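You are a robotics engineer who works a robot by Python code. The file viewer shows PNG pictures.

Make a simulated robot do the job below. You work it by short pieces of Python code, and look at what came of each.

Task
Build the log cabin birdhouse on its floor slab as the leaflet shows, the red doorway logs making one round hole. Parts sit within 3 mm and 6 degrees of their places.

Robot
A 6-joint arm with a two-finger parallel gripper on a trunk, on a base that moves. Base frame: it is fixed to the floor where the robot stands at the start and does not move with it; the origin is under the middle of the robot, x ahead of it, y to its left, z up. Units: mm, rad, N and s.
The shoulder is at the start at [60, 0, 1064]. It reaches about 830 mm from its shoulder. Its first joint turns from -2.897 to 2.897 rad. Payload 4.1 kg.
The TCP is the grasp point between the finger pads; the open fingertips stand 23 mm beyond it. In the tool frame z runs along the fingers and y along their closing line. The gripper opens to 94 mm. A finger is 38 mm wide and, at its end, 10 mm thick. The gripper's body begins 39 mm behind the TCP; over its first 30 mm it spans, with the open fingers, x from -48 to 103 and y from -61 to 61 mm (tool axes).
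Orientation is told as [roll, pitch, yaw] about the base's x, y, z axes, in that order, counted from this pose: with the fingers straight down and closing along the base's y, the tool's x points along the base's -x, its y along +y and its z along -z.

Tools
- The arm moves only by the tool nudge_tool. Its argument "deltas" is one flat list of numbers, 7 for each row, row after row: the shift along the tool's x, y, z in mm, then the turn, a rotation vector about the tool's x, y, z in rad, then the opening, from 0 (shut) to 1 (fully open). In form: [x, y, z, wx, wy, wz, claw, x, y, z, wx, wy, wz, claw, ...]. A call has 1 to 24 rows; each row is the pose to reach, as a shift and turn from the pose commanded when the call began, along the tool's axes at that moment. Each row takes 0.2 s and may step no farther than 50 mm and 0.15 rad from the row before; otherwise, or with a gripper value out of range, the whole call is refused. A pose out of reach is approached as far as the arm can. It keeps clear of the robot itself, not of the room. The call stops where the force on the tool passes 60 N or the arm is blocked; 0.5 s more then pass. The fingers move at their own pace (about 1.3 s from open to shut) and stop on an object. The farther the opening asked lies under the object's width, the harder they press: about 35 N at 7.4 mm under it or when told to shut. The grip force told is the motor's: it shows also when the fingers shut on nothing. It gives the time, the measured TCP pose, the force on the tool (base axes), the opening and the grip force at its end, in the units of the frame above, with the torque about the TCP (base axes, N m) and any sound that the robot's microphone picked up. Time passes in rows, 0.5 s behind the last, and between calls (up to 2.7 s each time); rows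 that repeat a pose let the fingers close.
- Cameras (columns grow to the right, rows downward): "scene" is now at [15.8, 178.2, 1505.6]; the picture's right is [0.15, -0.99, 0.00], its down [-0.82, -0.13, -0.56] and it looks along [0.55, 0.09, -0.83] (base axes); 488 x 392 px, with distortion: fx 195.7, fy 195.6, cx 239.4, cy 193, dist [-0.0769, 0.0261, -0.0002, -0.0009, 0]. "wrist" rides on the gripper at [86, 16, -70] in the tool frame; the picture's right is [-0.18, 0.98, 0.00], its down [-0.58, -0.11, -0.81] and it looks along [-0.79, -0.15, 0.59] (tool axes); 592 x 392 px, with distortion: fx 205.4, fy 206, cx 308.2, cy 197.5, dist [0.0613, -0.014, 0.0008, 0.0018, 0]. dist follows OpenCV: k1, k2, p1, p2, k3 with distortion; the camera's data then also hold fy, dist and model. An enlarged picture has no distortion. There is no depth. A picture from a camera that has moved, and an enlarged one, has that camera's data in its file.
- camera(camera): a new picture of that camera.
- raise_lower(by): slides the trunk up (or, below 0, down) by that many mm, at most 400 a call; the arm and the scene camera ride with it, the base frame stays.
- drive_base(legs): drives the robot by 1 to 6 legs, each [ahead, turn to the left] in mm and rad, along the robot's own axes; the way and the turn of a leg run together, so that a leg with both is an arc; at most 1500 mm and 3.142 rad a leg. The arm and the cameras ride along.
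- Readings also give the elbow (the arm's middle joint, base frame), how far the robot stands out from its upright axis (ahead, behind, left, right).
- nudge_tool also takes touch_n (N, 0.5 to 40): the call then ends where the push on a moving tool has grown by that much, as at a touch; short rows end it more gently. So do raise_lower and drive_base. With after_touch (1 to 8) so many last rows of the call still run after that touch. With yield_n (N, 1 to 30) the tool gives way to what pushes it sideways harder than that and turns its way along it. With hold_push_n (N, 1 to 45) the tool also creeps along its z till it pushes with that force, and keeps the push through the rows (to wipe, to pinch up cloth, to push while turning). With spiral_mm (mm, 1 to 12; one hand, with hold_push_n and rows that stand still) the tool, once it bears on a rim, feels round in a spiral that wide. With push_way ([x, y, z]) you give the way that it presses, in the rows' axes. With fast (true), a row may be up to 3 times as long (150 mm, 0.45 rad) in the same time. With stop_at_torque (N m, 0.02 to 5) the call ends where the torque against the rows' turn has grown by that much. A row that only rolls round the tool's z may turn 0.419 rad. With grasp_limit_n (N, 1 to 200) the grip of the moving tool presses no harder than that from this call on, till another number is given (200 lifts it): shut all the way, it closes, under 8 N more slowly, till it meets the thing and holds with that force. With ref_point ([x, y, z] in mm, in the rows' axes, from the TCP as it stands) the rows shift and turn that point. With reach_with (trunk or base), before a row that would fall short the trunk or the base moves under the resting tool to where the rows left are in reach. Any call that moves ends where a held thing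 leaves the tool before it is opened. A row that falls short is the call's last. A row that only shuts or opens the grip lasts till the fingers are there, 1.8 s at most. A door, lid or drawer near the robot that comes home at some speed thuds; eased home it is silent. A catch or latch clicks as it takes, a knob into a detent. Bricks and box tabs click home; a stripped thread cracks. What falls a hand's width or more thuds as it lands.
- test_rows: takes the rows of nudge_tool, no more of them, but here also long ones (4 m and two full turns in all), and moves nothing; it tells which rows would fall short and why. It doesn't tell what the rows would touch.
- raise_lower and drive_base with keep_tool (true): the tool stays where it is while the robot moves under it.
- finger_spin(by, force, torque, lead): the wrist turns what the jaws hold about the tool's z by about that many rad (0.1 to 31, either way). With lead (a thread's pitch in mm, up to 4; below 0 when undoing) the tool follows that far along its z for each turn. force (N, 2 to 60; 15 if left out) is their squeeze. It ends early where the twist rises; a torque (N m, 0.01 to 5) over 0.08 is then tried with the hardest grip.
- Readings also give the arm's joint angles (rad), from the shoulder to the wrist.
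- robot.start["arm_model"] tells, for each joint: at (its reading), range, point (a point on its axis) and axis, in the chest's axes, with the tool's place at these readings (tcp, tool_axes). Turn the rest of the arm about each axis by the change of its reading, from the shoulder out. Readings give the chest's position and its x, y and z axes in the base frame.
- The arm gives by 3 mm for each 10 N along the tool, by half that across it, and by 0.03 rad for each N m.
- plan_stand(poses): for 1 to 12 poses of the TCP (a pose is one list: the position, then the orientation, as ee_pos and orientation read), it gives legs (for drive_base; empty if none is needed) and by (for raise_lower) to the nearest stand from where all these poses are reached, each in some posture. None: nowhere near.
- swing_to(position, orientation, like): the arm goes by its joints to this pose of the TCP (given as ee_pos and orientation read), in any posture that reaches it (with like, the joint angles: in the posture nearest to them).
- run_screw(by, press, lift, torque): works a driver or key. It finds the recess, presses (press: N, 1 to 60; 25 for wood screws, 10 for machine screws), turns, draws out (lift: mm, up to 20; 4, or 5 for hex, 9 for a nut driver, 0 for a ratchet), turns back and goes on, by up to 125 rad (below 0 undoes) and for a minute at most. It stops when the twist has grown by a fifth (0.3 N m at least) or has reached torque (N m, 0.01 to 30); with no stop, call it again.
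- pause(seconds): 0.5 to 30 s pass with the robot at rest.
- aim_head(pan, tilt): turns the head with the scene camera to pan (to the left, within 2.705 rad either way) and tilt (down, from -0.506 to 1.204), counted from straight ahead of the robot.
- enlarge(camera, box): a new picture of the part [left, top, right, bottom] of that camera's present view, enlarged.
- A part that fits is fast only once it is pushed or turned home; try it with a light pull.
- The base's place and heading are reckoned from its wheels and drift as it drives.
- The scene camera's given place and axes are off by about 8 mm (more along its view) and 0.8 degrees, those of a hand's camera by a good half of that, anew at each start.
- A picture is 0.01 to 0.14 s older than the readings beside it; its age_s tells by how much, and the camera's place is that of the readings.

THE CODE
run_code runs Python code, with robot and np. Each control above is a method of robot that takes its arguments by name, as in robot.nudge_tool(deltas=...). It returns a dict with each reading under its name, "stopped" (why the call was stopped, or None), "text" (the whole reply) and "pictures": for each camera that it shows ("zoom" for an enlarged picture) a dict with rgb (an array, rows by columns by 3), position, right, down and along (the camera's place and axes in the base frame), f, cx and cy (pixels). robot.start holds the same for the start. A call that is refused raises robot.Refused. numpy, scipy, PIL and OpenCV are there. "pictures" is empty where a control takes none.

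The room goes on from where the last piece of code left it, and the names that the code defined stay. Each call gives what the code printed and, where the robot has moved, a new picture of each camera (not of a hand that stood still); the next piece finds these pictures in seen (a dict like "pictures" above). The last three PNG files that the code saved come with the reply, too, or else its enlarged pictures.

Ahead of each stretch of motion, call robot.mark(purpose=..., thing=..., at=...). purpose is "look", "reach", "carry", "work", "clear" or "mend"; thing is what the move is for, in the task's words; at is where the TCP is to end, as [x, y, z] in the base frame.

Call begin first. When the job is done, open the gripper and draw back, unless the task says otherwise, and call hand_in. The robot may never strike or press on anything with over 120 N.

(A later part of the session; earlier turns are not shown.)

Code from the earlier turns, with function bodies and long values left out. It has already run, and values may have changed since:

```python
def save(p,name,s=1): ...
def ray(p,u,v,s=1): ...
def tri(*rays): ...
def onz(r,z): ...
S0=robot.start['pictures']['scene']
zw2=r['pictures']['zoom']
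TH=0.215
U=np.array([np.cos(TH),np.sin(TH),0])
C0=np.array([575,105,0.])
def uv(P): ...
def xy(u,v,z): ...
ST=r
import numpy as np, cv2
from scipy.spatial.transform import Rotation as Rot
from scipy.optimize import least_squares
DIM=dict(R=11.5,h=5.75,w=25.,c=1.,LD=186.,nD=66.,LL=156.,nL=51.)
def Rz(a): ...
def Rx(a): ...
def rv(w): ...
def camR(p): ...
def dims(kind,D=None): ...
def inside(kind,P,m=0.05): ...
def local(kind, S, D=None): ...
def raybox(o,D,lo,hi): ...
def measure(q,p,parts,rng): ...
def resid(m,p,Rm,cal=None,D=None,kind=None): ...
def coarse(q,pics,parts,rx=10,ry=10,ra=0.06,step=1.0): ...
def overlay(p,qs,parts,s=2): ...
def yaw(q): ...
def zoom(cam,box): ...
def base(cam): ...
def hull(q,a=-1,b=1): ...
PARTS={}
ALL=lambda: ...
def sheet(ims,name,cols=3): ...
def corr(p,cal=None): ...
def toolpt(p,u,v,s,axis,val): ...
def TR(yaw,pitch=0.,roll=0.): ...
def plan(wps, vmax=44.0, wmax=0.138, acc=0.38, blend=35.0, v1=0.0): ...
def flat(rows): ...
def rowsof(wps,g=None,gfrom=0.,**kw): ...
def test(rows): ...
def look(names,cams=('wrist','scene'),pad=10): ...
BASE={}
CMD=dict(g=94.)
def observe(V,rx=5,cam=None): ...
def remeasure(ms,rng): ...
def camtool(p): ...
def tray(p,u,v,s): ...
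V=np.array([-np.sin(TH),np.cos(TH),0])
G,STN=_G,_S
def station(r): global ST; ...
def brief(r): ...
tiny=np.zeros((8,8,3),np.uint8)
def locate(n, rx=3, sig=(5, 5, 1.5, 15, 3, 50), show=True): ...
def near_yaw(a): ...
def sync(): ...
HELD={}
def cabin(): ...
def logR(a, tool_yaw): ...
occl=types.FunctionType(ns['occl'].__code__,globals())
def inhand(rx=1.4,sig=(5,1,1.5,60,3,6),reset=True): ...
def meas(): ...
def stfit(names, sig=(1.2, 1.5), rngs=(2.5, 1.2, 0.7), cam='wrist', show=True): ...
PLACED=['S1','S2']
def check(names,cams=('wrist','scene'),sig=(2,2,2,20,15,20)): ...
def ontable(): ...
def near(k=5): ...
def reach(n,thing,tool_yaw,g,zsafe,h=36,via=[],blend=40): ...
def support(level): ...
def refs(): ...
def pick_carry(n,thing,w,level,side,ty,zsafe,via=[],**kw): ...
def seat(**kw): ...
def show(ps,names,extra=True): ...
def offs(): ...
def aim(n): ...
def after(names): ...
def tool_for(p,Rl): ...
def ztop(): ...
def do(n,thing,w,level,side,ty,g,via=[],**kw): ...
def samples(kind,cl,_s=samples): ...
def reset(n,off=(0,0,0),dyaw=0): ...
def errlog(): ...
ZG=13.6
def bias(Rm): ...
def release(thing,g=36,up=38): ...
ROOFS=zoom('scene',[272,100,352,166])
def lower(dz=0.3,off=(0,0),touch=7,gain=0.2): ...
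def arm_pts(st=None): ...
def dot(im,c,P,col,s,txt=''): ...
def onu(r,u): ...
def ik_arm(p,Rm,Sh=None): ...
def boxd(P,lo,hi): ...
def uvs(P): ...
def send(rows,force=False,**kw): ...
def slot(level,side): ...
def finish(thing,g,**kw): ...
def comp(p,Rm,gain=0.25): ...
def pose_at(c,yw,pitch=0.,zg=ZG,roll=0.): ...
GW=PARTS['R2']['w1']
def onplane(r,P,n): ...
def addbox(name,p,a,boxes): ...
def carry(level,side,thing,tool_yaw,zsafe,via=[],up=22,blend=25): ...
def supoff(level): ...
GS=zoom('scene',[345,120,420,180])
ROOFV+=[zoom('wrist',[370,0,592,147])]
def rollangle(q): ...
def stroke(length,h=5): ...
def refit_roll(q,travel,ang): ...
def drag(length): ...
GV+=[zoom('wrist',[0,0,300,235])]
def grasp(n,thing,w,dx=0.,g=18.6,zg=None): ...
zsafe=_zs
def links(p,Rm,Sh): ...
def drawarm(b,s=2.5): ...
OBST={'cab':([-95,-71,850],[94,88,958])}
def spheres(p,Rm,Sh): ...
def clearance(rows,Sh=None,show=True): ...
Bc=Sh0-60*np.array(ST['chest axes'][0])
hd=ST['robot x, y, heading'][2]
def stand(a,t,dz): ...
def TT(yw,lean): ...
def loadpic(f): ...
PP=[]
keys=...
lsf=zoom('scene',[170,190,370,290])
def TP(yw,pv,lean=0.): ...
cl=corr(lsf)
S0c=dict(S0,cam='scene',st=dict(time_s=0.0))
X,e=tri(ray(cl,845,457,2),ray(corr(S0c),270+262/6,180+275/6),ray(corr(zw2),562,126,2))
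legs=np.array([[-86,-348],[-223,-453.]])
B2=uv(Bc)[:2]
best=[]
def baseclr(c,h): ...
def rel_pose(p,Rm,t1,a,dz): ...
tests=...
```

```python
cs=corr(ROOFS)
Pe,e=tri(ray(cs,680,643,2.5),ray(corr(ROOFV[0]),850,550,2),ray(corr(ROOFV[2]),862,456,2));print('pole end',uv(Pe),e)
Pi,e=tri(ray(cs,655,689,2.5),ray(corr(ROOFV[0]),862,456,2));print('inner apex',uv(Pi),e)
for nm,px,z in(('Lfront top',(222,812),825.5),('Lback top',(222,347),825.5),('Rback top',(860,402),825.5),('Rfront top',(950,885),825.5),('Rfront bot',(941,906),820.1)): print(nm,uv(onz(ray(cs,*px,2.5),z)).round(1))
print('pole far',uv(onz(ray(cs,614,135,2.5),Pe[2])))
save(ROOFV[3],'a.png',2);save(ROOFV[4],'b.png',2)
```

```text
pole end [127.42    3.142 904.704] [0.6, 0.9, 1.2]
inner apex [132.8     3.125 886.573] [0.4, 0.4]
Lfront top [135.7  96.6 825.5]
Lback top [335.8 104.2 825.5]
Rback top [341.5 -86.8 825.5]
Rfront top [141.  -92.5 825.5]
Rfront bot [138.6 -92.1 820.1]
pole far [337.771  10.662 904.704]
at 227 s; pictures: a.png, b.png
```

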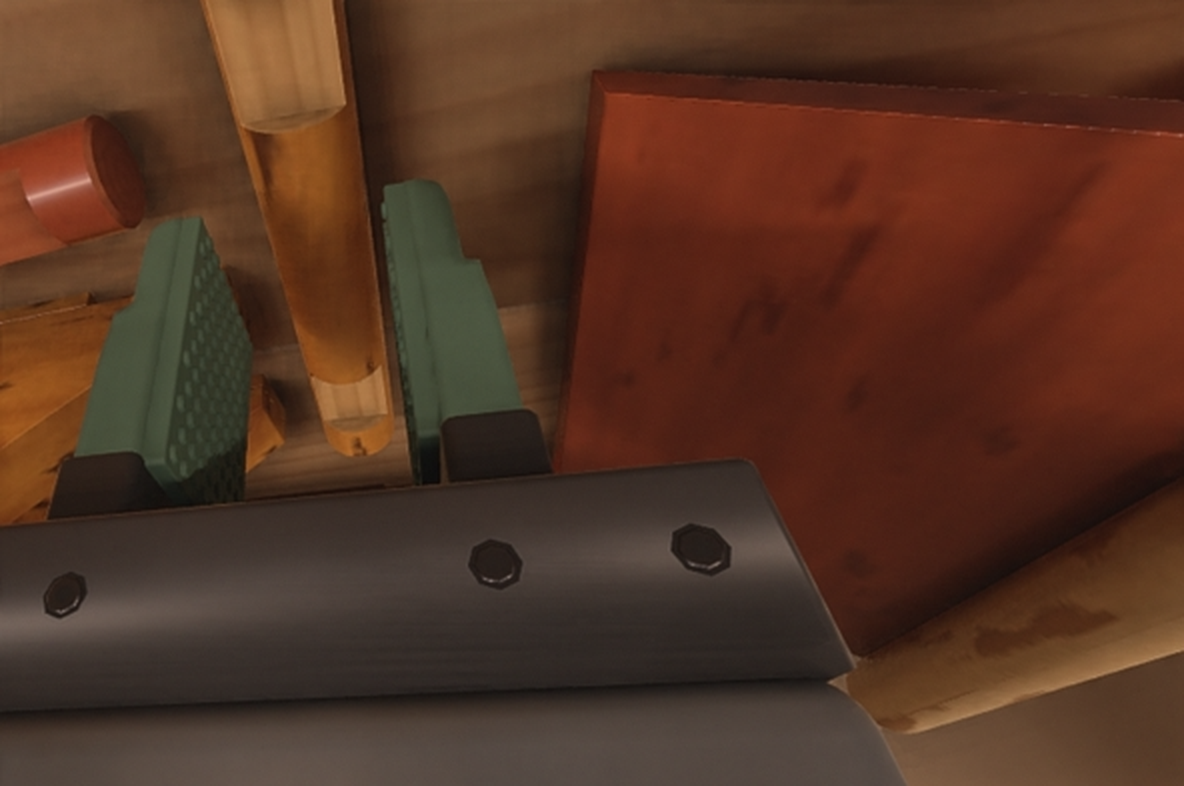

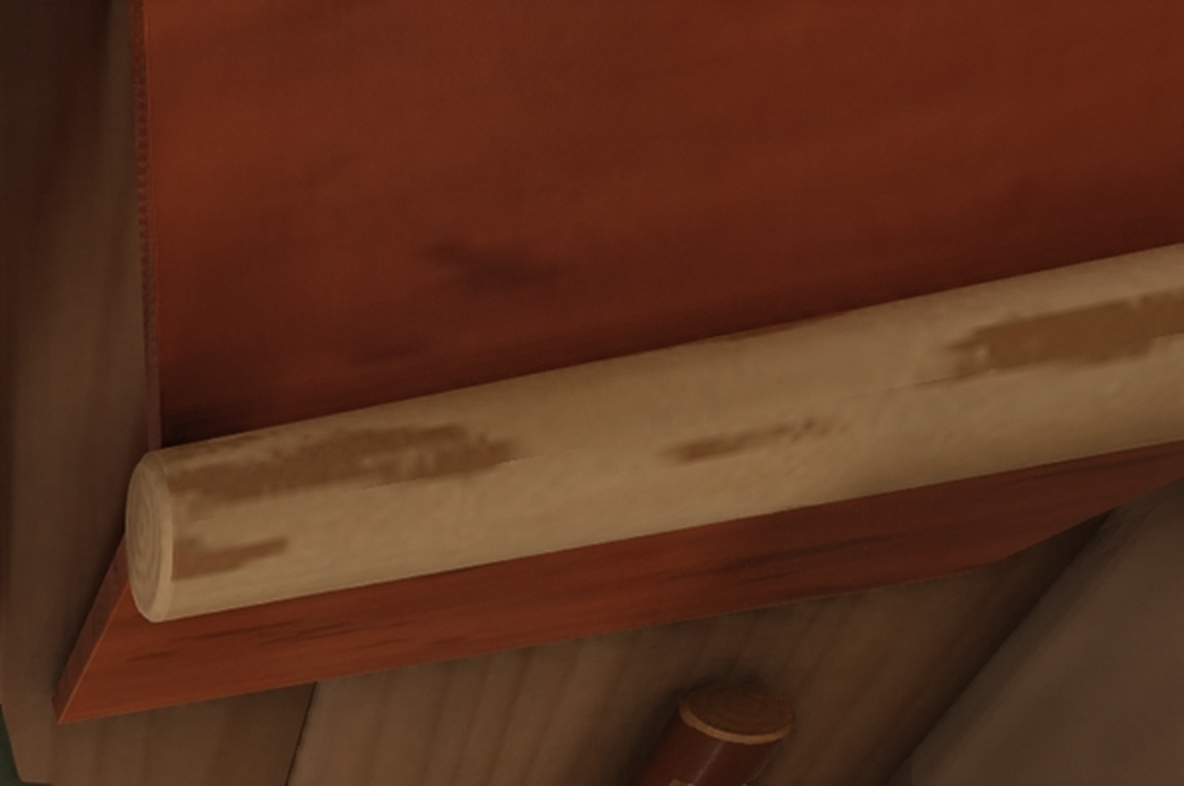

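```python
DIM.update(gt=22.8,gh=67.6,gs=13.,gd=5.5,rl=202.,rs=93.,ra=18.1,rt=6.,rp=210.,rr=11.65,rk=0.70,re=3.4)
def verts(kind,D):
    if kind=='G':
        n,w2,d=D['nL'],D['w']/2,D['gd'];pr=[(-78,0),(-n-w2,0),(-n-w2,d),(-n+w2,d),(-n+w2,0),(n-w2,0),(n-w2,d),(n+w2,d),(n+w2,0),(78,0),(78,D['gs']),(0,D['gh']),(-78,D['gs'])]
        return np.array([[x,s*D['gt']/2,z] for s in(-1,1) for x,z in pr],float),len(pr)
    k=D['rk'];tv=D['rt']*np.hypot(1,k);s=D['rs'];so=s+D['re'];a=-D['ra']
    pr=[(0,a),(s,a-k*s),(so,a+tv-k*so),(0,a+tv),(-so,a+tv-k*so),(-s,a-k*s)]
    return np.array([[x*D['rl']/2,y,z] for x in(-1,1) for y,z in pr],float),len(pr)
_inside,_local,_samples,_hull=inside,local,samples,hull
def inside(kind,P,m=0.05):
    D=DIM
    if kind=='G':
        ax=np.abs(P[...,0]);z=P[...,2]
        return (ax<78-m)&(np.abs(P[...,1])<D['gt']/2-m)&(z>m)&(z<D['gh']-ax*(D['gh']-D['gs'])/78-m)&~((np.abs(ax-50)<D['w']/2+m)&(z<D['gd']+m))
    if kind=='T':
        ax=np.abs(P[...,0]);ay=np.abs(P[...,1]);h=P[...,2]+D['ra']+D['rk']*ay;tv=D['rt']*np.hypot(1,D['rk'])
        return ((ax<D['rl']/2-m)&(h>m)&(h<tv-m)&(ay<D['rs']+D['re']*h/tv-m))|((ax<D['rp']/2-m)&(np.hypot(ay,P[...,2])<D['rr']-m)&(ax+np.hypot(ay,P[...,2])<D['rp']/2+D['rr']-1.2-m))
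    return _inside(kind,P,m)
def samples(kind,cl):
    if kind not in'GT': return _samples(kind,cl)
    Vx,n=verts(kind,DIM);E=[(o+i,o+(i+1)%n) for o in(0,n) for i in range(n)]+[(i,i+n) for i in range(n)];S=[]
    for i,j in E:
        L=np.linalg.norm(Vx[i]-Vx[j]);k=max(2,int(L/3.))
        for t in(np.arange(k)+.5)/k: S.append([i,j,t,0,0])
    if kind=='T':
        R=DIM['rr'];d=np.hypot(cl[1],cl[2]);ph=np.arctan2(cl[1],cl[2]);dl=np.arccos(min(1,R/d))
        for th in(ph+dl,ph-dl):
            for t in np.linspace(-.97,.97,70): S.append([0,0,t,1,th])
        for s in(-1,1):
            for th in np.arange(0,2*np.pi,0.15):
                v=cl-np.array([s*DIM['rp']/2,R*np.sin(th),R*np.cos(th)]);v/=np.linalg.norm(v);nb=np.array([0,np.sin(th),np.cos(th)]);nc=(nb+[s,0,0])/2**.5
                if v@nb>-0.02 and v@nc<-0.02 or (v@nb<-.02 and v@nc>0.02): S.append([0,0,s,2,th])
    return np.array(S)
def local(kind,S,D=None):
    if kind not in'GT': return _local(kind,S,D)
    D=D or DIM;Vx,n=verts(kind,D);A=Vx[S[:,0].astype(int)];B=Vx[S[:,1].astype(int)];P=A+(B-A)*S[:,2:3];T=(B-A)/(np.linalg.norm(B-A,axis=1)[:,None]+1e-9)
    m=S[:,3]>0;th=S[m,4]
    P[m]=np.stack([S[m,2]*(D['rp']/2-1.2*(S[m,3]==2)),D['rr']*np.sin(th),D['rr']*np.cos(th)],1);T[m]=np.where(S[m,3:4]==1,[[1.,0,0]],np.stack([0*th,np.cos(th),-np.sin(th)],1))
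    return P,T
def hull(q,a=-1,b=1):
    if q['kind'] not in'GT': return _hull(q,a,b)
    Vx,n=verts(q['kind'],DIM)
    if q['kind']=='T': Vx=np.r_[Vx,[[-105,0,12],[105,0,12]]]
    Vx=np.r_[Vx,(Vx[:,None]+Vx[None]).reshape(-1,3)/2];L=np.abs(Vx[:,0]).max();Vx=Vx[(Vx[:,0]>=a*L-1)&(Vx[:,0]<=b*L+1)]
    return Vx@q['R'].T+q['p']
_occl=occl
def occl(P,cam,parts,st):
    oc=_occl(P,cam,[q for q in parts if q['kind'] not in'GT'],st);D=cam['position']-P;Dn=D/np.linalg.norm(D,axis=1)[:,None];ts=np.r_[np.arange(0.4,8,0.6),np.arange(8,260,2.)]
    for q in parts:
        if q['kind'] in'GT':
            pl=(P-q['p'])@q['R'];dl=Dn@q['R'];m=raybox(pl,dl*260,*(([-79,-12,-1],[79,12,69]) if q['kind']=='G' else([-106,-98,-86],[106,98,13])))
            if m.any(): oc[m]|=(inside(q['kind'],pl[m,None]+dl[m,None]*ts[None,:,None])&(ts[None]<np.linalg.norm(D[m],axis=1)[:,None])).any(1)
    return oc|((P[:,2]<G['zt']-0.5))
for n in('G1','G2'): PARTS[n].pop('boxes')
PARTS['T']=dict(name='T',kind='T',p=xy(232.8,6.8,904.7),R=Rz(TH+0.034))
def fitdims(names,pics,keys_,parts,rngs=(3,2,1.2,.8)):
    for rng in rngs:
        ms=[m for m in(measure(PARTS[n],p,parts,rng) for n in names for p in pics) if m and len(m['S'])>3];d0=np.array([DIM[k] for k in keys_])
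        def f(x):
            D={**DIM,**dict(zip(keys_,d0+x[:len(keys_)]))};e=[]
            for m in ms:
                i=len(keys_)+3*names.index(m['q']['name']);q=m['q'];p=q['p']+[x[i],x[i+1],0]
                if q['kind']=='T': p[2]=G['zt']+D['ra']+D['rk']*D['rs']
                e.append(resid(m,p,Rz(x[i+2]/1000)@q['R'],None,D)*m['w']/np.hypot(.25,.3/m['sc']))
            e=np.concatenate(e);return np.r_[np.sign(e)*np.sqrt(np.log1p(e*e)),x[:len(keys_)]/3]
        x=least_squares(f,np.zeros(len(keys_)+3*len(names))).x;DIM.update(zip(keys_,d0+x[:len(keys_)]))
        for j,n in enumerate(names):
            i=len(keys_)+3*j;q=PARTS[n];q['p']=q['p']+[x[i],x[i+1],0];q['R']=Rz(x[i+2]/1000)@q['R']
            if q['kind']=='T': q['p'][2]=G['zt']+DIM['ra']+DIM['rk']*DIM['rs']
    e=np.concatenate([resid(m,m['q']['p'],m['q']['R']) for m in ms]);print({k:round(DIM[k],3) for k in keys_},len(e),np.median(np.abs(e)).round(2))
    for n in names: print(n,uv(PARTS[n]['p']).round(1),round(yaw(PARTS[n])-TH,4))
GG=[PARTS['G1'],PARTS['G2']]
for n in('G1','G2'): coarse(PARTS[n],GV+[GS],GG,5,5,0.036)
fitdims(['G1','G2'],GV+[GS,GW],['gt','gh','gs','gd'],GG)
fitdims(['T'],ROOFV+[ROOFS],['rl','rs','ra','rt','rp','rr','rk','re'],[PARTS['T'],PARTS['D2'],PARTS['D3'],PARTS['L2']])
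sheet([overlay(p,GG,GG,1) for p in(GV[0],GV[2],GS)]+[overlay(p,[PARTS['T']],[PARTS['T']],1) for p in(ROOFS,ROOFV[0],ROOFV[3])],'a.png')
```

```text
{'gt': 22.293, 'gh': 68.374, 'gs': 13.363, 'gd': 5.813} 1408 0.16
G1 [ 181.2 -257.9  820.1] 1.5997
G2 [ 232.2 -259.8  820.1] 1.6465
{'rl': 200.013, 'rs': 93.977, 'ra': 17.539, 'rt': 7.943, 'rp': 209.593, 'rr': 11.943, 'rk': 0.706, 're': 0.156} 1453 0.12
T [232.6   6.9 904. ] 0.0363
at 227 s; pictures: a.png
```

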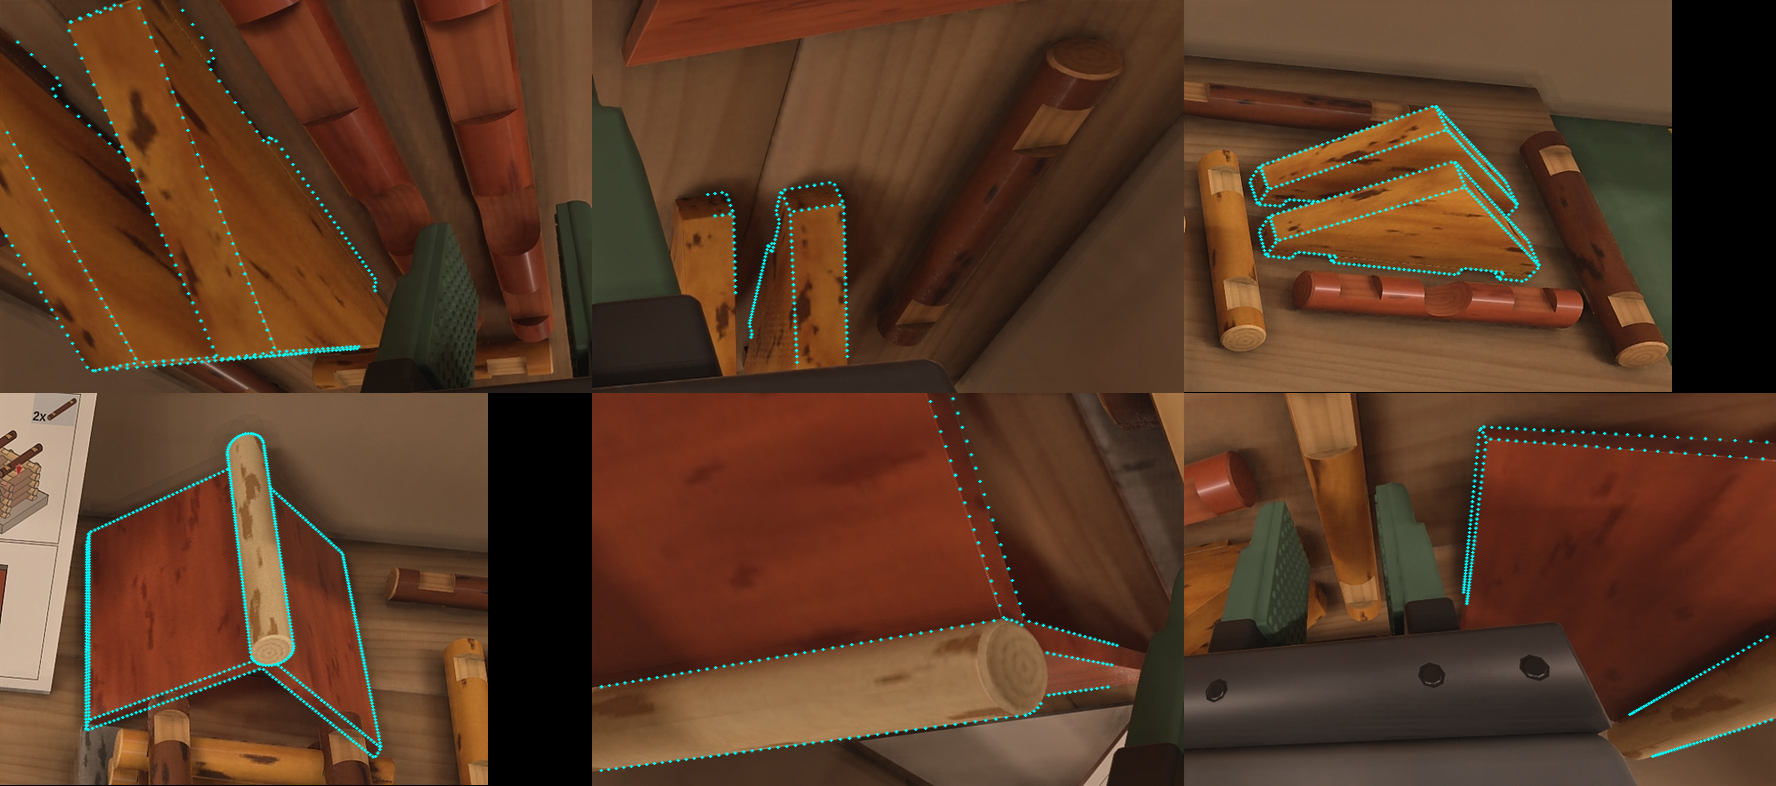

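```python
def basemove(fn):
    b0=base('scene');r=fn();station(r);b1=base('scene');Rd=camR(b1)@camR(b0).T;Rd=Rz(np.arctan2(Rd[1,0],Rd[0,0]))
    CMD['p']=b1['position']+Rd@(CMD['p']-b0['position']);CMD['R']=Rd@CMD['R'];brief(r);print(r['robot x, y, heading'],'shoulder',uv(arm_pts()[2]).round(0));return r
robot.mark(purpose='reach',thing='dark log',at=[float(x) for x in PARTS['D10']['p']+[0,0,ZG]])
r=basemove(lambda:robot.drive_base(legs=[[0,-0.8],[145,0]]))
if not r['stopped']: r=basemove(lambda:robot.raise_lower(by=-90))
b=base('scene');z=zoom('scene',[60,60,330,277]);save(overlay(z,[PARTS[n] for n in('D7','D8','R2','L6','D9','D10','G1','G2','T')],ALL(),2),'a.png')
```

```text
t 234.3 uvz [-101.1 -326.4  996.4] rpy [-0.    -0.001  0.995] err [ 1.4 -0.7 -0.2] [-2.  1. -3.] raw-cam [-0.9 -0.2  0.2] F [-0.2, -0.4, 0.7] grip 33.8 0.1 chest 914.2 stop stopped in leg 2: the robot was blocked (the scanner: something stands in the base's way); the commanded pose is now the measured one
  >> stops so far: 1
  >> stopped in leg 2: the robot was blocked (the scanner: something stands in the base's way); the commanded pose is now the measured one
[243.9, -38.2, -0.583] shoulder [-313. -111.  914.]
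at 234 s; pictures: scene, wrist, a.png
```

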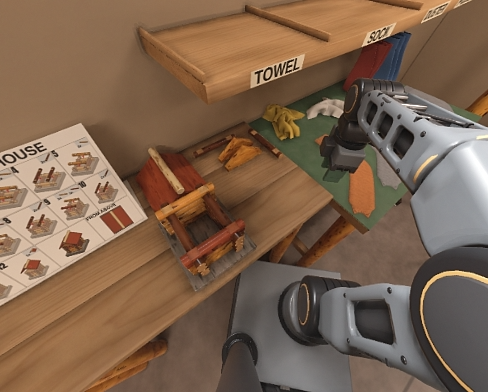

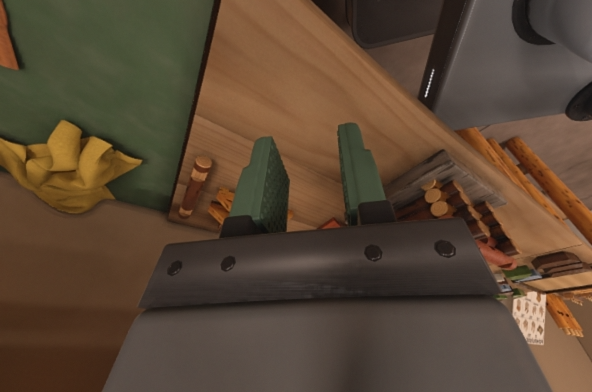

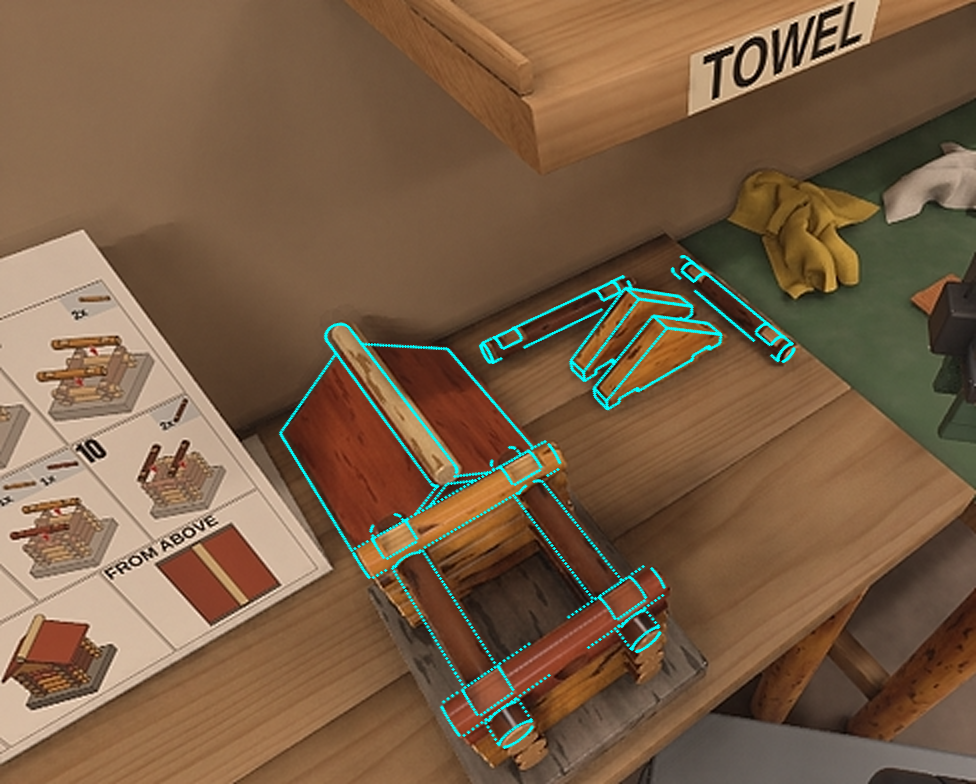

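```python
def register(names,cam='scene'):
    global C0,U,V,TH
    key=(cam,ST['time_s']);STN.pop(key,None);c0=corr(base(cam))
    ms=stfit(names,sig=(6,8),rngs=(4,3,2,1.2,.7),cam=cam);c1=corr(BASE[cam])
    M0=np.stack([c0['right'],c0['down'],c0['along']],1);M1=np.stack([c1['right'],c1['down'],c1['along']],1);Rd=M0@M1.T
    ref=np.mean([PARTS[n]['p'] for n in names],0);t=c0['position']+Rd@(ref-c1['position'])-ref;a=Rot.from_matrix(Rd).as_rotvec();print('world shift',t.round(1),(1000*a).round(1))
    Rd=Rz(a[2]);t[2]=0
    for q in PARTS.values(): q['p']=ref+t+Rd@(q['p']-ref);q['R']=Rd@q['R']
    C0=ref+t+Rd@(C0-ref);U=Rd@U;V=Rd@V;TH+=a[2];STN.pop(key,None);stfit(names,cam=cam)
CMD['p'],CMD['R']=CMD['p'],CMD['R']
register(['D7','D8','R2','L6','D9','D10','G1','G2','T','R1','D5','D6'])
VV=check(['D5','D6','R1','L5','D7','D8','R2','L6'],cams=('scene',))
stfit(['D9','D8','D6','D3','D4']);errlog()
Sh1=arm_pts()[2];print(uv(Sh1))
for dz in(-30,-50,-70,-90):
    for ln,pv in((0.08,0.1),(0.14,0.1),(.2,.1)):
        P=[(302,-218,845,pv,ln),(302,-218,875,pv,ln+.08),(297,-165,900,pv+.2,ln+.1),(230,-155,900,pv+.2,0),(150,-172,895,pv,-.1),(80,-200,880,0,0)]
        o=clearance([(xy(*p[:3]),TP(TH+np.pi/2,p[3],p[4])) for p in P],Sh1+[0,0,dz],show=False);print(dz,ln,pv,'sh',np.minimum(o[:,0],o[:,2]).round(0),'cab',o[:,3].round(0),'D',o[:,4].round(0))
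    OBST['cab'][1][2]=970
    for k in('D9','G1','G2'):
        o=clearance([(xy(*p),TT(TH+keys[k][1],0)) for p in keys[k][0]],Sh1+[0,0,dz],show=False);print('   ',k,'sh',np.minimum(o[:,0],o[:,2]).round(0),'cab',o[:,3].min().round(0),'D',o[:,4].max().round(0))
    OBST['cab'][1][2]=958
save(tiny,'t.png')
```

```text
stop fit scene [-1.2 -1.9 -0.  -1.6 -5.3 -9.7] 1871 0.16 0.38
world shift [-1.7 -4.  -0.4] [  0.3  -1.9 -11. ]
stop fit scene [-0.4 -1.  -0.2 -1.3  0.6 -0.6] 1873 0.16 0.38
D5 (5, 1) off [ 0.8  0.6 -0.2] yaw -6 pitch 0 roll 0 (34, 34, 0.11)
D6 (5, -1) off [0.5 1.  0.6] yaw -3 pitch 5 roll 1 (64, 68, 0.11)
R1 (6, -1) off [0.  0.7 0.2] yaw -4 pitch 0 roll 1 (35, 38, 0.18)
L5 (6, 1) off [ 0.2  0.5 -0.1] yaw -3 pitch 0 roll 6 (53, 57, 0.1)
D7 (7, 1) off [ 0.1  0.  -0.4] yaw -1 pitch 3 roll 2 (141, 158, 0.15)
D8 (7, -1) off [-0.2  0.4 -0.4] yaw -3 pitch 2 roll -1 (138, 155, 0.17)
R2 (8, -1) off [-0.4  0.5 -0.5] yaw -5 pitch -6 roll 4 (176, 193, 0.06)
L6 (8, 1) off [-0.5 -0.2  0.3] yaw -8 pitch -2 roll 0 (171, 179, 0.07)
stop fit wrist [ 2.3 -0.1 -0.2 -0.1  0.8 -0.8] 377 0.12 0.34
true err [-0.3  0.9 -0.2] [-2.  1. -2.]
[-310.506 -112.315  914.2  ]
-30 0.08 0.1 sh [47. 38. 26.  9.  9. 46.] cab [ 38.  47.  51.  73. 107. 115.] D [626. 620. 614. 579. 519. 436.]
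-30 0.14 0.1 sh [52. 33. 20.  9.  9. 46.] cab [ 44.  54.  57.  73. 107. 115.] D [616. 609. 604. 579. 519. 436.]
-30 0.2 0.1 sh [45. 29. 17.  9.  9. 46.] cab [ 50.  59.  63.  73. 107. 115.] D [605. 599. 594. 579. 519. 436.]
    D9 sh [47. 32. 45. 74.] cab 88.0 D 599.0
    G1 sh [16. -0. 18. 45.] cab 93.0 D 547.0
    G2 sh [20.  3. 10.] cab 68.0 D 593.0
-50 0.08 0.1 sh [47. 52. 38. 19. 16. 51.] cab [ 33.  39.  41.  65. 101. 115.] D [631. 625. 621. 586. 526. 444.]
-50 0.14 0.1 sh [56. 46. 32. 19. 16. 51.] cab [ 37.  45.  47.  65. 101. 115.] D [620. 615. 611. 586. 526. 444.]
-50 0.2 0.1 sh [57. 40. 29. 19. 16. 51.] cab [ 42.  51.  54.  65. 101. 115.] D [610. 605. 601. 586. 526. 444.]
    D9 sh [57. 42. 50. 74.] cab 85.0 D 605.0
    G1 sh [24.  7. 23. 47.] cab 87.0 D 554.0
    G2 sh [31. 14. 16.] cab 59.0 D 600.0
-70 0.08 0.1 sh [47. 59. 51. 29. 23. 54.] cab [ 31.  34.  33.  55.  94. 115.] D [636. 631. 627. 593. 534. 453.]
-70 0.14 0.1 sh [56. 58. 45. 29. 23. 54.] cab [ 33.  39.  39.  55.  94. 115.] D [626. 621. 617. 593. 534. 453.]
-70 0.2 0.1 sh [66. 52. 40. 29. 23. 54.] cab [ 37.  44.  45.  55.  94. 115.] D [615. 611. 608. 593. 534. 453.]
    D9 sh [67. 49. 56. 74.] cab 82.0 D 612.0
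    G1 sh [32. 14. 27. 49.] cab 81.0 D 563.0
    G2 sh [41. 25. 22.] cab 51.0 D 608.0
-90 0.08 0.1 sh [47. 59. 60. 40. 30. 57.] cab [ 29.  31.  27.  46.  87. 115.] D [642. 638. 635. 601. 543. 463.]
-90 0.14 0.1 sh [56. 69. 58. 40. 30. 57.] cab [ 31.  33.  31.  46.  87. 115.] D [632. 628. 625. 601. 543. 463.]
-90 0.2 0.1 sh [66. 65. 53. 40. 30. 57.] cab [ 33.  37.  37.  46.  87. 115.] D [621. 618. 615. 601. 543. 463.]
    D9 sh [76. 56. 60. 74.] cab 75.0 D 619.0
    G1 sh [41. 22. 32. 51.] cab 75.0 D 572.0
    G2 sh [52. 37. 27.] cab 43.0 D 616.0
at 234 s; pictures: t.png
```

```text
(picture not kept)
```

```python
r=basemove(lambda:robot.raise_lower(by=-70))
stfit(['D7','D8','R2','L6','D9','D10','G1','G2','T'],cam='scene');stfit(['D9','D8','D6','D3','D4','G1']);errlog()
q=PARTS['D10'];a_=yaw(q);Rg=rv(-V*0.06)@TR(a_);cg_=q['p']-12*q['R'][:,0];pg=cg_-13.9*Rg[:,2];print(uv(pg))
Rh=rv(-V*0.12)@TR(a_)
wp=[(xy(0,-225,903),TR(TH+1.3),50),(xy(130,-192,893),rv(U*.1)@TR(a_),40),(xy(275,-195,893),rv(U*.1)@Rh,18),(pg+[0,0,31]-1*U,Rh)]
rows=rowsof(wp,g=32);o=clearance(rows);print(o.round(0).T);print(uvs(np.array([x[0] for x in rows])).round(0).T);clearance([(pg,Rg)]);test(rows)
save(tiny,'t.png')
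```

```text
t 235.7 uvz [ -96.2 -324.4  926. ] rpy [-0.002 -0.002  0.996] err [ 0.9 -0.2 -1. ] [-1. -0. -2.] raw-cam [-0.3 -0.6  1.3] F [-1.1, 0.4, 0.9] grip 33.8 0.0 chest 843.4 stop None
  >> stops so far: 1
[244.0, -38.2, -0.583] shoulder [-310. -113.  843.]
stop fit scene [-0.1 -1.  -0.5 -1.5  0.4 -0.4] 1724 0.13 0.33
stop fit wrist [ 1.5  0.6 -0.1  0.7  0.1 -0.7] 303 0.11 0.35
true err [ 0.3  1.  -0.5] [-2. -0. -2.]
[ 300.872 -218.366  845.642]
clear shelf 24 wall/leaflet 23 bracket 63 cabin 28  reach 395..634
[[118. 105.  87.  72.  57.  48.  38.  28.  24.  27.  39.  57.  68.]
 [409. 390. 363. 335. 302. 261. 218. 175. 134.  93.  53.  31.  23.]
 [160. 145. 127. 115.  98.  77.  67.  69.  70.  69.  69.  71.  63.]
 [126. 126. 126. 126. 126. 126. 124. 110.  90.  67.  44.  31.  28.]
 [396. 395. 396. 401. 416. 444. 477. 512. 544. 578. 610. 628. 634.]]
[[ -89.  -72.  -46.  -19.   13.   54.   96.  139.  183.  227.  269.  292.  300.]
 [-316. -298. -272. -246. -226. -211. -201. -194. -193. -194. -196. -211. -218.]
 [ 925.  921.  914.  908.  903.  899.  896.  893.  893.  893.  892.  882.  877.]]
clear shelf 87 wall/leaflet 17 bracket 54 cabin 25  reach 636..636
every row is in reach
at 236 s; pictures: scene, wrist, t.png
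```

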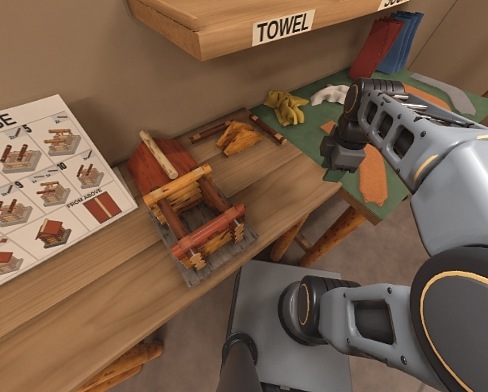

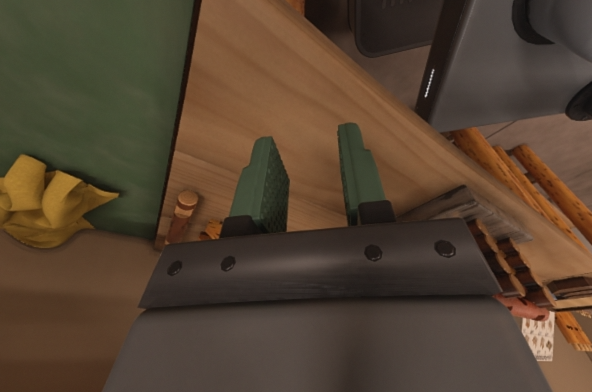

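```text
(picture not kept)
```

```python
def boxpts(lo,hi,st=5.):
    g=[np.linspace(a,b,max(2,int((b-a)/st)+1)) for a,b in zip(lo,hi)];P=np.stack(np.meshgrid(*g,indexing='ij'),-1).reshape(-1,3)
    return P[((P==lo)|(P==hi)).any(1)]
def hits(rows,m=3.,skip=()):
    out=[];fine=[]
    for k,(p,Rm,g) in enumerate(rows):
        if k: fine.append(((p+rows[k-1][0])/2,Rm,g,k-.5))
        fine.append((p,Rm,g,k))
    for p,Rm,g,k in fine:
        g=max(g,22)/2
        B=[([-19-m,s*g if s>0 else -g-10.5-m,2],[19+m,g+10.5+m if s>0 else -g,23+m]) for s in(-1,1)]+[([-19-m,g if s>0 else -g-16-m,-38],[19+m,g+16+m if s>0 else -g,2+m]) for s in(-1,1)]+[([-22-m,-48-m,-110],[22+m,48+m,-38+m]),([66-m,-6-m,-95],[104+m,38+m,-50+m]),([-48-m,-25-m,-120],[-22,25+m,-60+m])]
        P=np.concatenate([boxpts(np.array(a,float),np.array(b,float)) for a,b in B])@Rm.T+p
        if HELD.get('n'):
            hq=PARTS[HELD['n']];kind=hq['kind']
            if kind in'GT': Pl=local(kind,samples(kind,np.array([0,0,500.])))[0];Pl=np.r_[Pl,Pl-[0,0,m]]
            else: L=dims(kind)[0]/2;Pl=np.array([[x,(11.7+m)*np.sin(t),(11.7+m)*np.cos(t)] for x in np.linspace(-L-m,L+m,40) for t in np.arange(0,6.28,.52)])
            P=np.r_[P,(Pl@HELD['R'].T+HELD['p'])@Rm.T+p]
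        for q in ALL():
            if q['name'] in skip or q['name']==HELD.get('n'): continue
            if inside(q['kind'],(P-q['p'])@q['R']).any(): out.append((k,q['name']))
        Q=uvs(P)
        if (Q[:,0]>366).any(): out.append((k,'wall'))
        if (boxd(Q,[-108,-86,800],[106,102,850])==0).any(): out.append((k,'slab'))
    return out
print(hits(rows,6))
if not hits(rows,4):
    robot.mark(purpose='reach',thing='dark log',at=[float(x) for x in pg])
    r=send(rows);stfit(['D10','G2','T','D9']);errlog();w,ms=locate('D10',0)
    show([m['p'] for m in ms],['D10'],False)
```

```text
[(10, 'G2')]
clear shelf 24 wall/leaflet 23 bracket 63 cabin 28  reach 395..634
t 238.8 uvz [ 301.5 -219.5  876.3] rpy [-0.118  0.002  1.763] err [ 1.8 -0.7 -0.3] [-3.  2. -5.] raw-cam [0.1 0.4 0.2] F [-0.1, -0.3, -0.3] grip 32.4 0.1 chest 843.4 stop None
  >> stops so far: 1
stop fit wrist [ 3.1  0.9  1.7  0.1  1.9 -0.4] 459 0.1 0.22
true err [-1.2  1.4 -0.9] [-4.  2. -3.]
D10 seen at [ 301.7 -206.6  832.1] shift [-0.1 -0.2  0.3] dyaw 1 roll -1 (163, 168, 0.08)
at 239 s; pictures: scene, wrist, a.png
```

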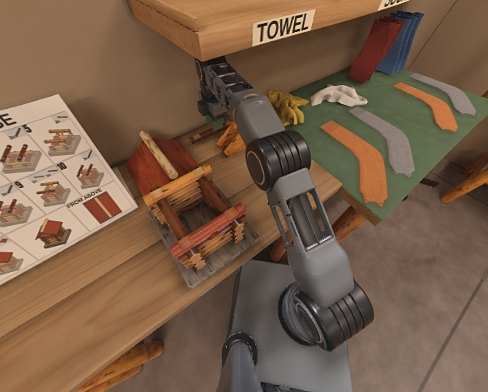

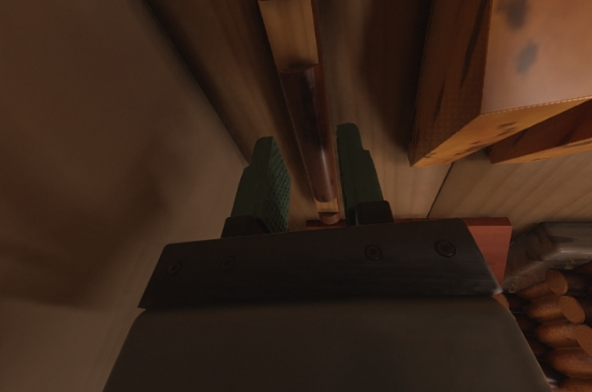

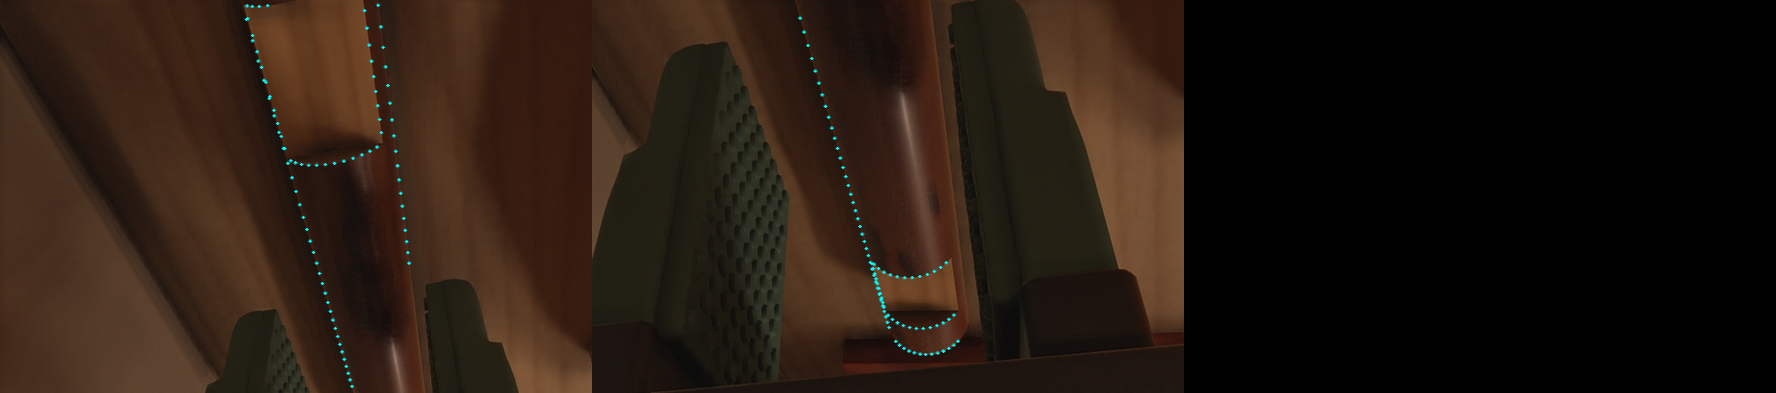

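```python
a_=yaw(w);Rg=rv(-V*0.06)@TR(a_);pg=w['p']-12*w['R'][:,0]-13.9*Rg[:,2]
saveC=dict(CMD);CMD['p'],CMD['R'],CMD['g']=pg,Rg,18.6
HELD.update(n='D10',flip=False,p=Rg.T@(w['p']-pg),R=Rg.T@Rz(a_))
res=[]
for v_ in(-175,-160,-145):
  for z_ in(900,906,912):
    for pv in(-.08,0,.1):
      for ln in(0.05,-0.15):
        P=[(xy(299,v_,z_),TP(a_,pv,.16)),(xy(240,v_,z_),TP(a_,pv,ln+.08)),(xy(185,v_,z_),TP(a_,pv,ln)),(xy(140,v_-12,z_-2),TP(a_,pv,ln))]
        if hits([(p,Rm,22) for p,Rm in P],6): continue
        o=clearance(P,show=False);res.append((min(o[:,0].min(),o[:,3].min()).round(0),v_,z_,pv,ln,o[:,0].round(0),o[:,3].round(0),o[:,4].max().round(0)))
for x in sorted(res,key=lambda x:-x[0])[:6]: print(x)
CMD.update(saveC);HELD['n']=None;save(tiny,'t.png')
```

```text
(15.0, -145, 906, 0, -0.15, array([44., 31., 17., 18.]), array([15., 32., 64., 95.]), 629.0)
(15.0, -145, 912, 0.1, -0.15, array([40., 29., 15., 15.]), array([18., 34., 66., 96.]), 632.0)
(14.0, -160, 912, -0.08, -0.15, array([40., 28., 14., 15.]), array([14., 32., 65., 95.]), 631.0)
(14.0, -160, 912, 0, -0.15, array([39., 29., 14., 15.]), array([17., 33., 65., 96.]), 632.0)
(14.0, -145, 906, 0, 0.05, array([44., 19., 14., 23.]), array([ 15.,  60.,  89., 110.]), 629.0)
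(14.0, -145, 912, 0, -0.15, array([39., 28., 14., 15.]), array([14., 31., 65., 95.]), 631.0)
at 239 s; pictures: t.png
```

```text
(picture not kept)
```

```python
def grasp(n,thing,w,dx=0.,g=18.6,zg=None,lean=0.,slow=16):
    zg=ZG if zg is None else zg
    a=near_yaw(yaw(w));Rg=rv(-V*lean)@TR(a);p=w['p']-zg*Rg[:,2]+dx*w['R'][:,0]
    pc,Rc=comp(p,Rg);h=CMD['p'][2]-pc[2]
    rows=rowsof([(pc+[0,0,h-7],Rc,3),(pc,Rc)],vmax=slow,acc=0.45)
    rows+=[(pc,Rc,CMD['g']),(pc,Rc,g)]
    robot.mark(purpose='reach',thing=thing,at=[float(x) for x in p]);r=send(rows)
    fl=w['R'][2,2]<0
    HELD.update(n=n,flip=fl,p=Rg.T@(w['p']-p),R=Rg.T@Rz(yaw(w))@(Rx(np.pi) if fl else np.eye(3)));sync()
    return r
def carry_rows(level,side,tool_yaw,zsafe,wps,up=22,blend=25,acc=0.26):
    p,a=slot(level,side);Rl=logR(a,tool_yaw);pt,Rm=tool_for(p,Rl);HELD['slot']=(level,side,tool_yaw);pc=pt-bias(Rm)
    e=pc.copy();e[2]=max(zsafe,pt[2]+up+10)
    return rowsof(wps+[(e,Rm,blend),(pc+[0,0,up],Rm)],acc=acc),pt
z9=zsafe(9)
def wps10(): return [(xy(300,-212,880),TP(a_,0,.13),12),(xy(298,-152,908),TP(a_,0,.16),14),(xy(240,-148,907),TP(a_,0,0),20),(xy(178,-150,906),TP(a_,0,-.12),15),(xy(135,-195,888),TP(a_,0,-.06),20),(xy(10,-215,895),TP(a_-.15,0,0),40),(xy(-35,-200,z9),TR(TH+.75),40),(xy(-25,-60,z9+2),TR(TH+.1),40)]
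CMD['p'],CMD['R'],CMD['g']=pg,Rg,18.6;HELD.update(n='D10',flip=False,p=Rg.T@(w['p']-pg),R=Rg.T@Rz(a_))
rows,pt=carry_rows(9,1,TH,z9,wps10());hh=hits(rows,5);o=clearance(rows);print(len(rows),hh);print(o[:,[0,3]].round(0).T)
CMD.update(saveC);HELD['n']=None
if not hh and o[:,:4].min()>11:
    r=grasp('D10','dark log',w,dx=-12,zg=13.9,lean=0.06);inhand();assert 19<r['grip_width']<25 and not r['stopped']
    rows,pt=carry_rows(9,1,TH,z9,wps10());robot.mark(purpose='carry',thing='dark log',at=[float(x) for x in pt]);r=send(rows);sync()
    assert not r['stopped'];stfit(refs());ps=inhand(0);d,da=offs();show(ps,['D10']+PLACED)
else: save(tiny,'t.png')
```

```text
clear shelf 17 wall/leaflet 19 bracket 58 cabin 21  reach 413..635
25 [(5.5, 'G1'), (6, 'G1')]
[[ 80.  66.  53.  38.  25.  17.  19.  29.  40.  54.  55.  50.  44.  43.  48.  53.  55.  54.  53.  49.  52.  72.  95. 112. 115.]
 [ 25.  26.  22.  21.  41.  62.  85. 107. 124. 126. 126. 126. 126. 126. 126. 126. 126. 126. 126. 126. 126. 126. 126. 126. 126.]]
at 239 s; pictures: t.png
```

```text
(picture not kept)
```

```python
def wps10(): return [(xy(300,-212,880),TP(a_,0,.13),12),(xy(298,-152,908),TP(a_,0,.16),14),(xy(240,-148,907),TP(a_,0,0),20),(xy(150,-150,906),TP(a_,0,-.08),12),(xy(118,-205,890),TP(a_,0,-.04),15),(xy(10,-215,898),TP(a_-.3,0,0),40),(xy(-35,-195,z9),TR(TH+.7),40),(xy(-25,-60,z9+2),TR(TH+.1),40)]
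CMD['p'],CMD['R'],CMD['g']=pg,Rg,18.6;HELD.update(n='D10',flip=False,p=Rg.T@(w['p']-pg),R=Rg.T@Rz(a_))
rows,pt=carry_rows(9,1,TH,z9,wps10(),acc=.3);hh=hits(rows,5);o=clearance(rows);print(len(rows),hh);print(o[:,[0,3]].round(0).T)
CMD.update(saveC);HELD['n']=None
if not hh and o[:,:4].min()>11 and len(rows)<=24:
    r=grasp('D10','dark log',w,dx=-12,zg=13.9,lean=0.06);inhand();assert 19<r['grip_width']<25 and not r['stopped']
    rows,pt=carry_rows(9,1,TH,z9,wps10(),acc=.3);robot.mark(purpose='carry',thing='dark log',at=[float(x) for x in pt]);r=send(rows);sync()
    assert not r['stopped'];stfit(refs());ps=inhand(0);d,da=offs();show(ps,['D10']+PLACED)
else: save(tiny,'t.png')
```

```text
clear shelf 15 wall/leaflet 19 bracket 58 cabin 21  reach 414..635
24 []
[[ 80.  64.  51.  36.  23.  15.  16.  26.  38.  50.  53.  48.  43.  44.  51.  55.  55.  54.  50.  51.  69.  93. 112. 115.]
 [ 25.  26.  21.  24.  43.  71.  94. 110. 124. 126. 126. 126. 126. 126. 126. 126. 126. 126. 126. 126. 126. 126. 126. 126.]]
clear shelf 76 wall/leaflet 18 bracket 55 cabin 25  reach 635..639
t 241.0 uvz [ 301.1 -221.5  845.2] rpy [-0.059  0.002  1.764] err [ 1.9 -3.1 -0.8] [-3.  1. -5.] raw-cam [0.2 1.7 1.6] F [0.2, 0.6, -0.3] grip 22.5 17.2 chest 843.4 stop None
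  >> mean force: [-0.01, 0.02, 0.13]
  >> stops so far: 1
in hand [-11.59  -0.16  13.99] [-71.   1.   2.] (95, 97, 0.05)
clear shelf 15 wall/leaflet 20 bracket 59 cabin 21  reach 414..634
t 242.5 uvz [ 279.  -153.5  906.4] rpy [-0.107  0.011  1.76 ] err [0. 0. 0.] [0. 0. 0.] raw-cam [-1.2 -0.2  0.2] F [-0.8, -0.5, 0.1] grip 17.4 0.0 chest 843.6 stop stopped in row 6: the held thing left the tool; the commanded pose is now the measured one
  >> 
Traceback (most recent call last):
  File "code93", line 9, in <module>
    assert not r['stopped'];stfit(refs());ps=inhand(0);d,da=offs();show(ps,['D10']+PLACED)
           ^^^^^^^^^^^^^^^^
AssertionError
at 243 s; pictures: scene, wrist, 2024_zoom.png, 2025_zoom.png
```

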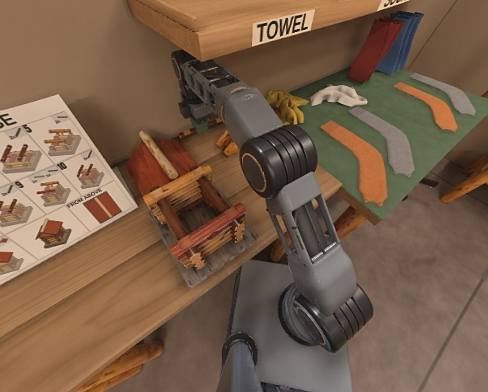

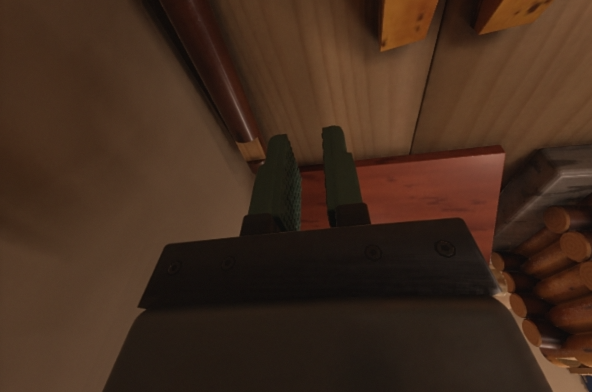

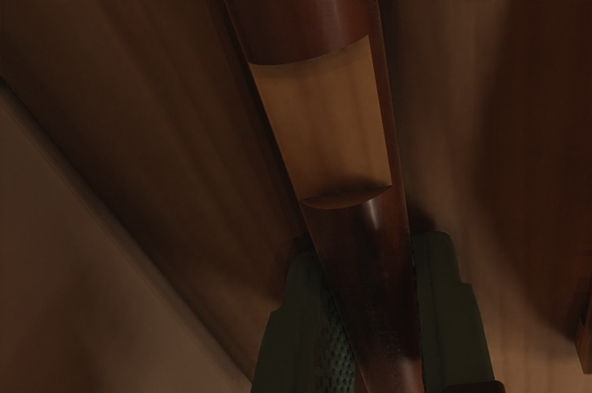

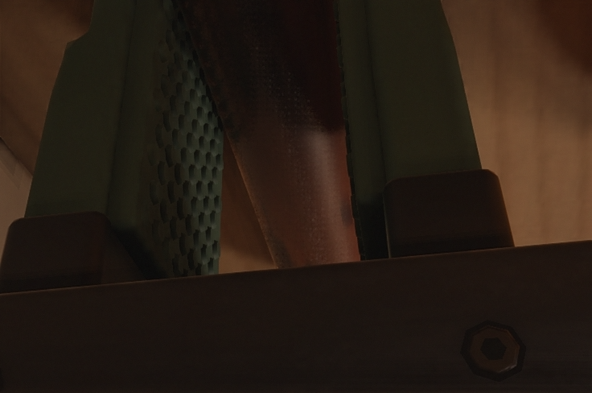

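```python
HELD['n']=None;q=PARTS['D10'];q['moved']=True;q['p']=xy(345,-200,831.8);q['R']=Rz(TH+np.pi/2)
stfit(['G1','G2','T','D8','D6']);stfit(['D7','D8','R2','L6','T','G1'],cam='scene')
e2=zoom('wrist',[110,0,380,180]);e1=zoom('scene',[160,100,235,160])
def bright(a,k=2.2): return np.clip(a.astype(float)*k,0,255).astype(np.uint8)
save(bright(e2['rgb']),'a.png',2);save(bright(e1['rgb'],1.5),'b.png',2)
```

```text
stop fit wrist [ 2.8  0.4  1.9 -0.4  1.5 -0.6] 287 0.09 0.25
stop fit scene [-0.4 -0.4 -0.4 -0.2  1.1  0.2] 947 0.11 0.29
at 243 s; pictures: a.png, b.png
```

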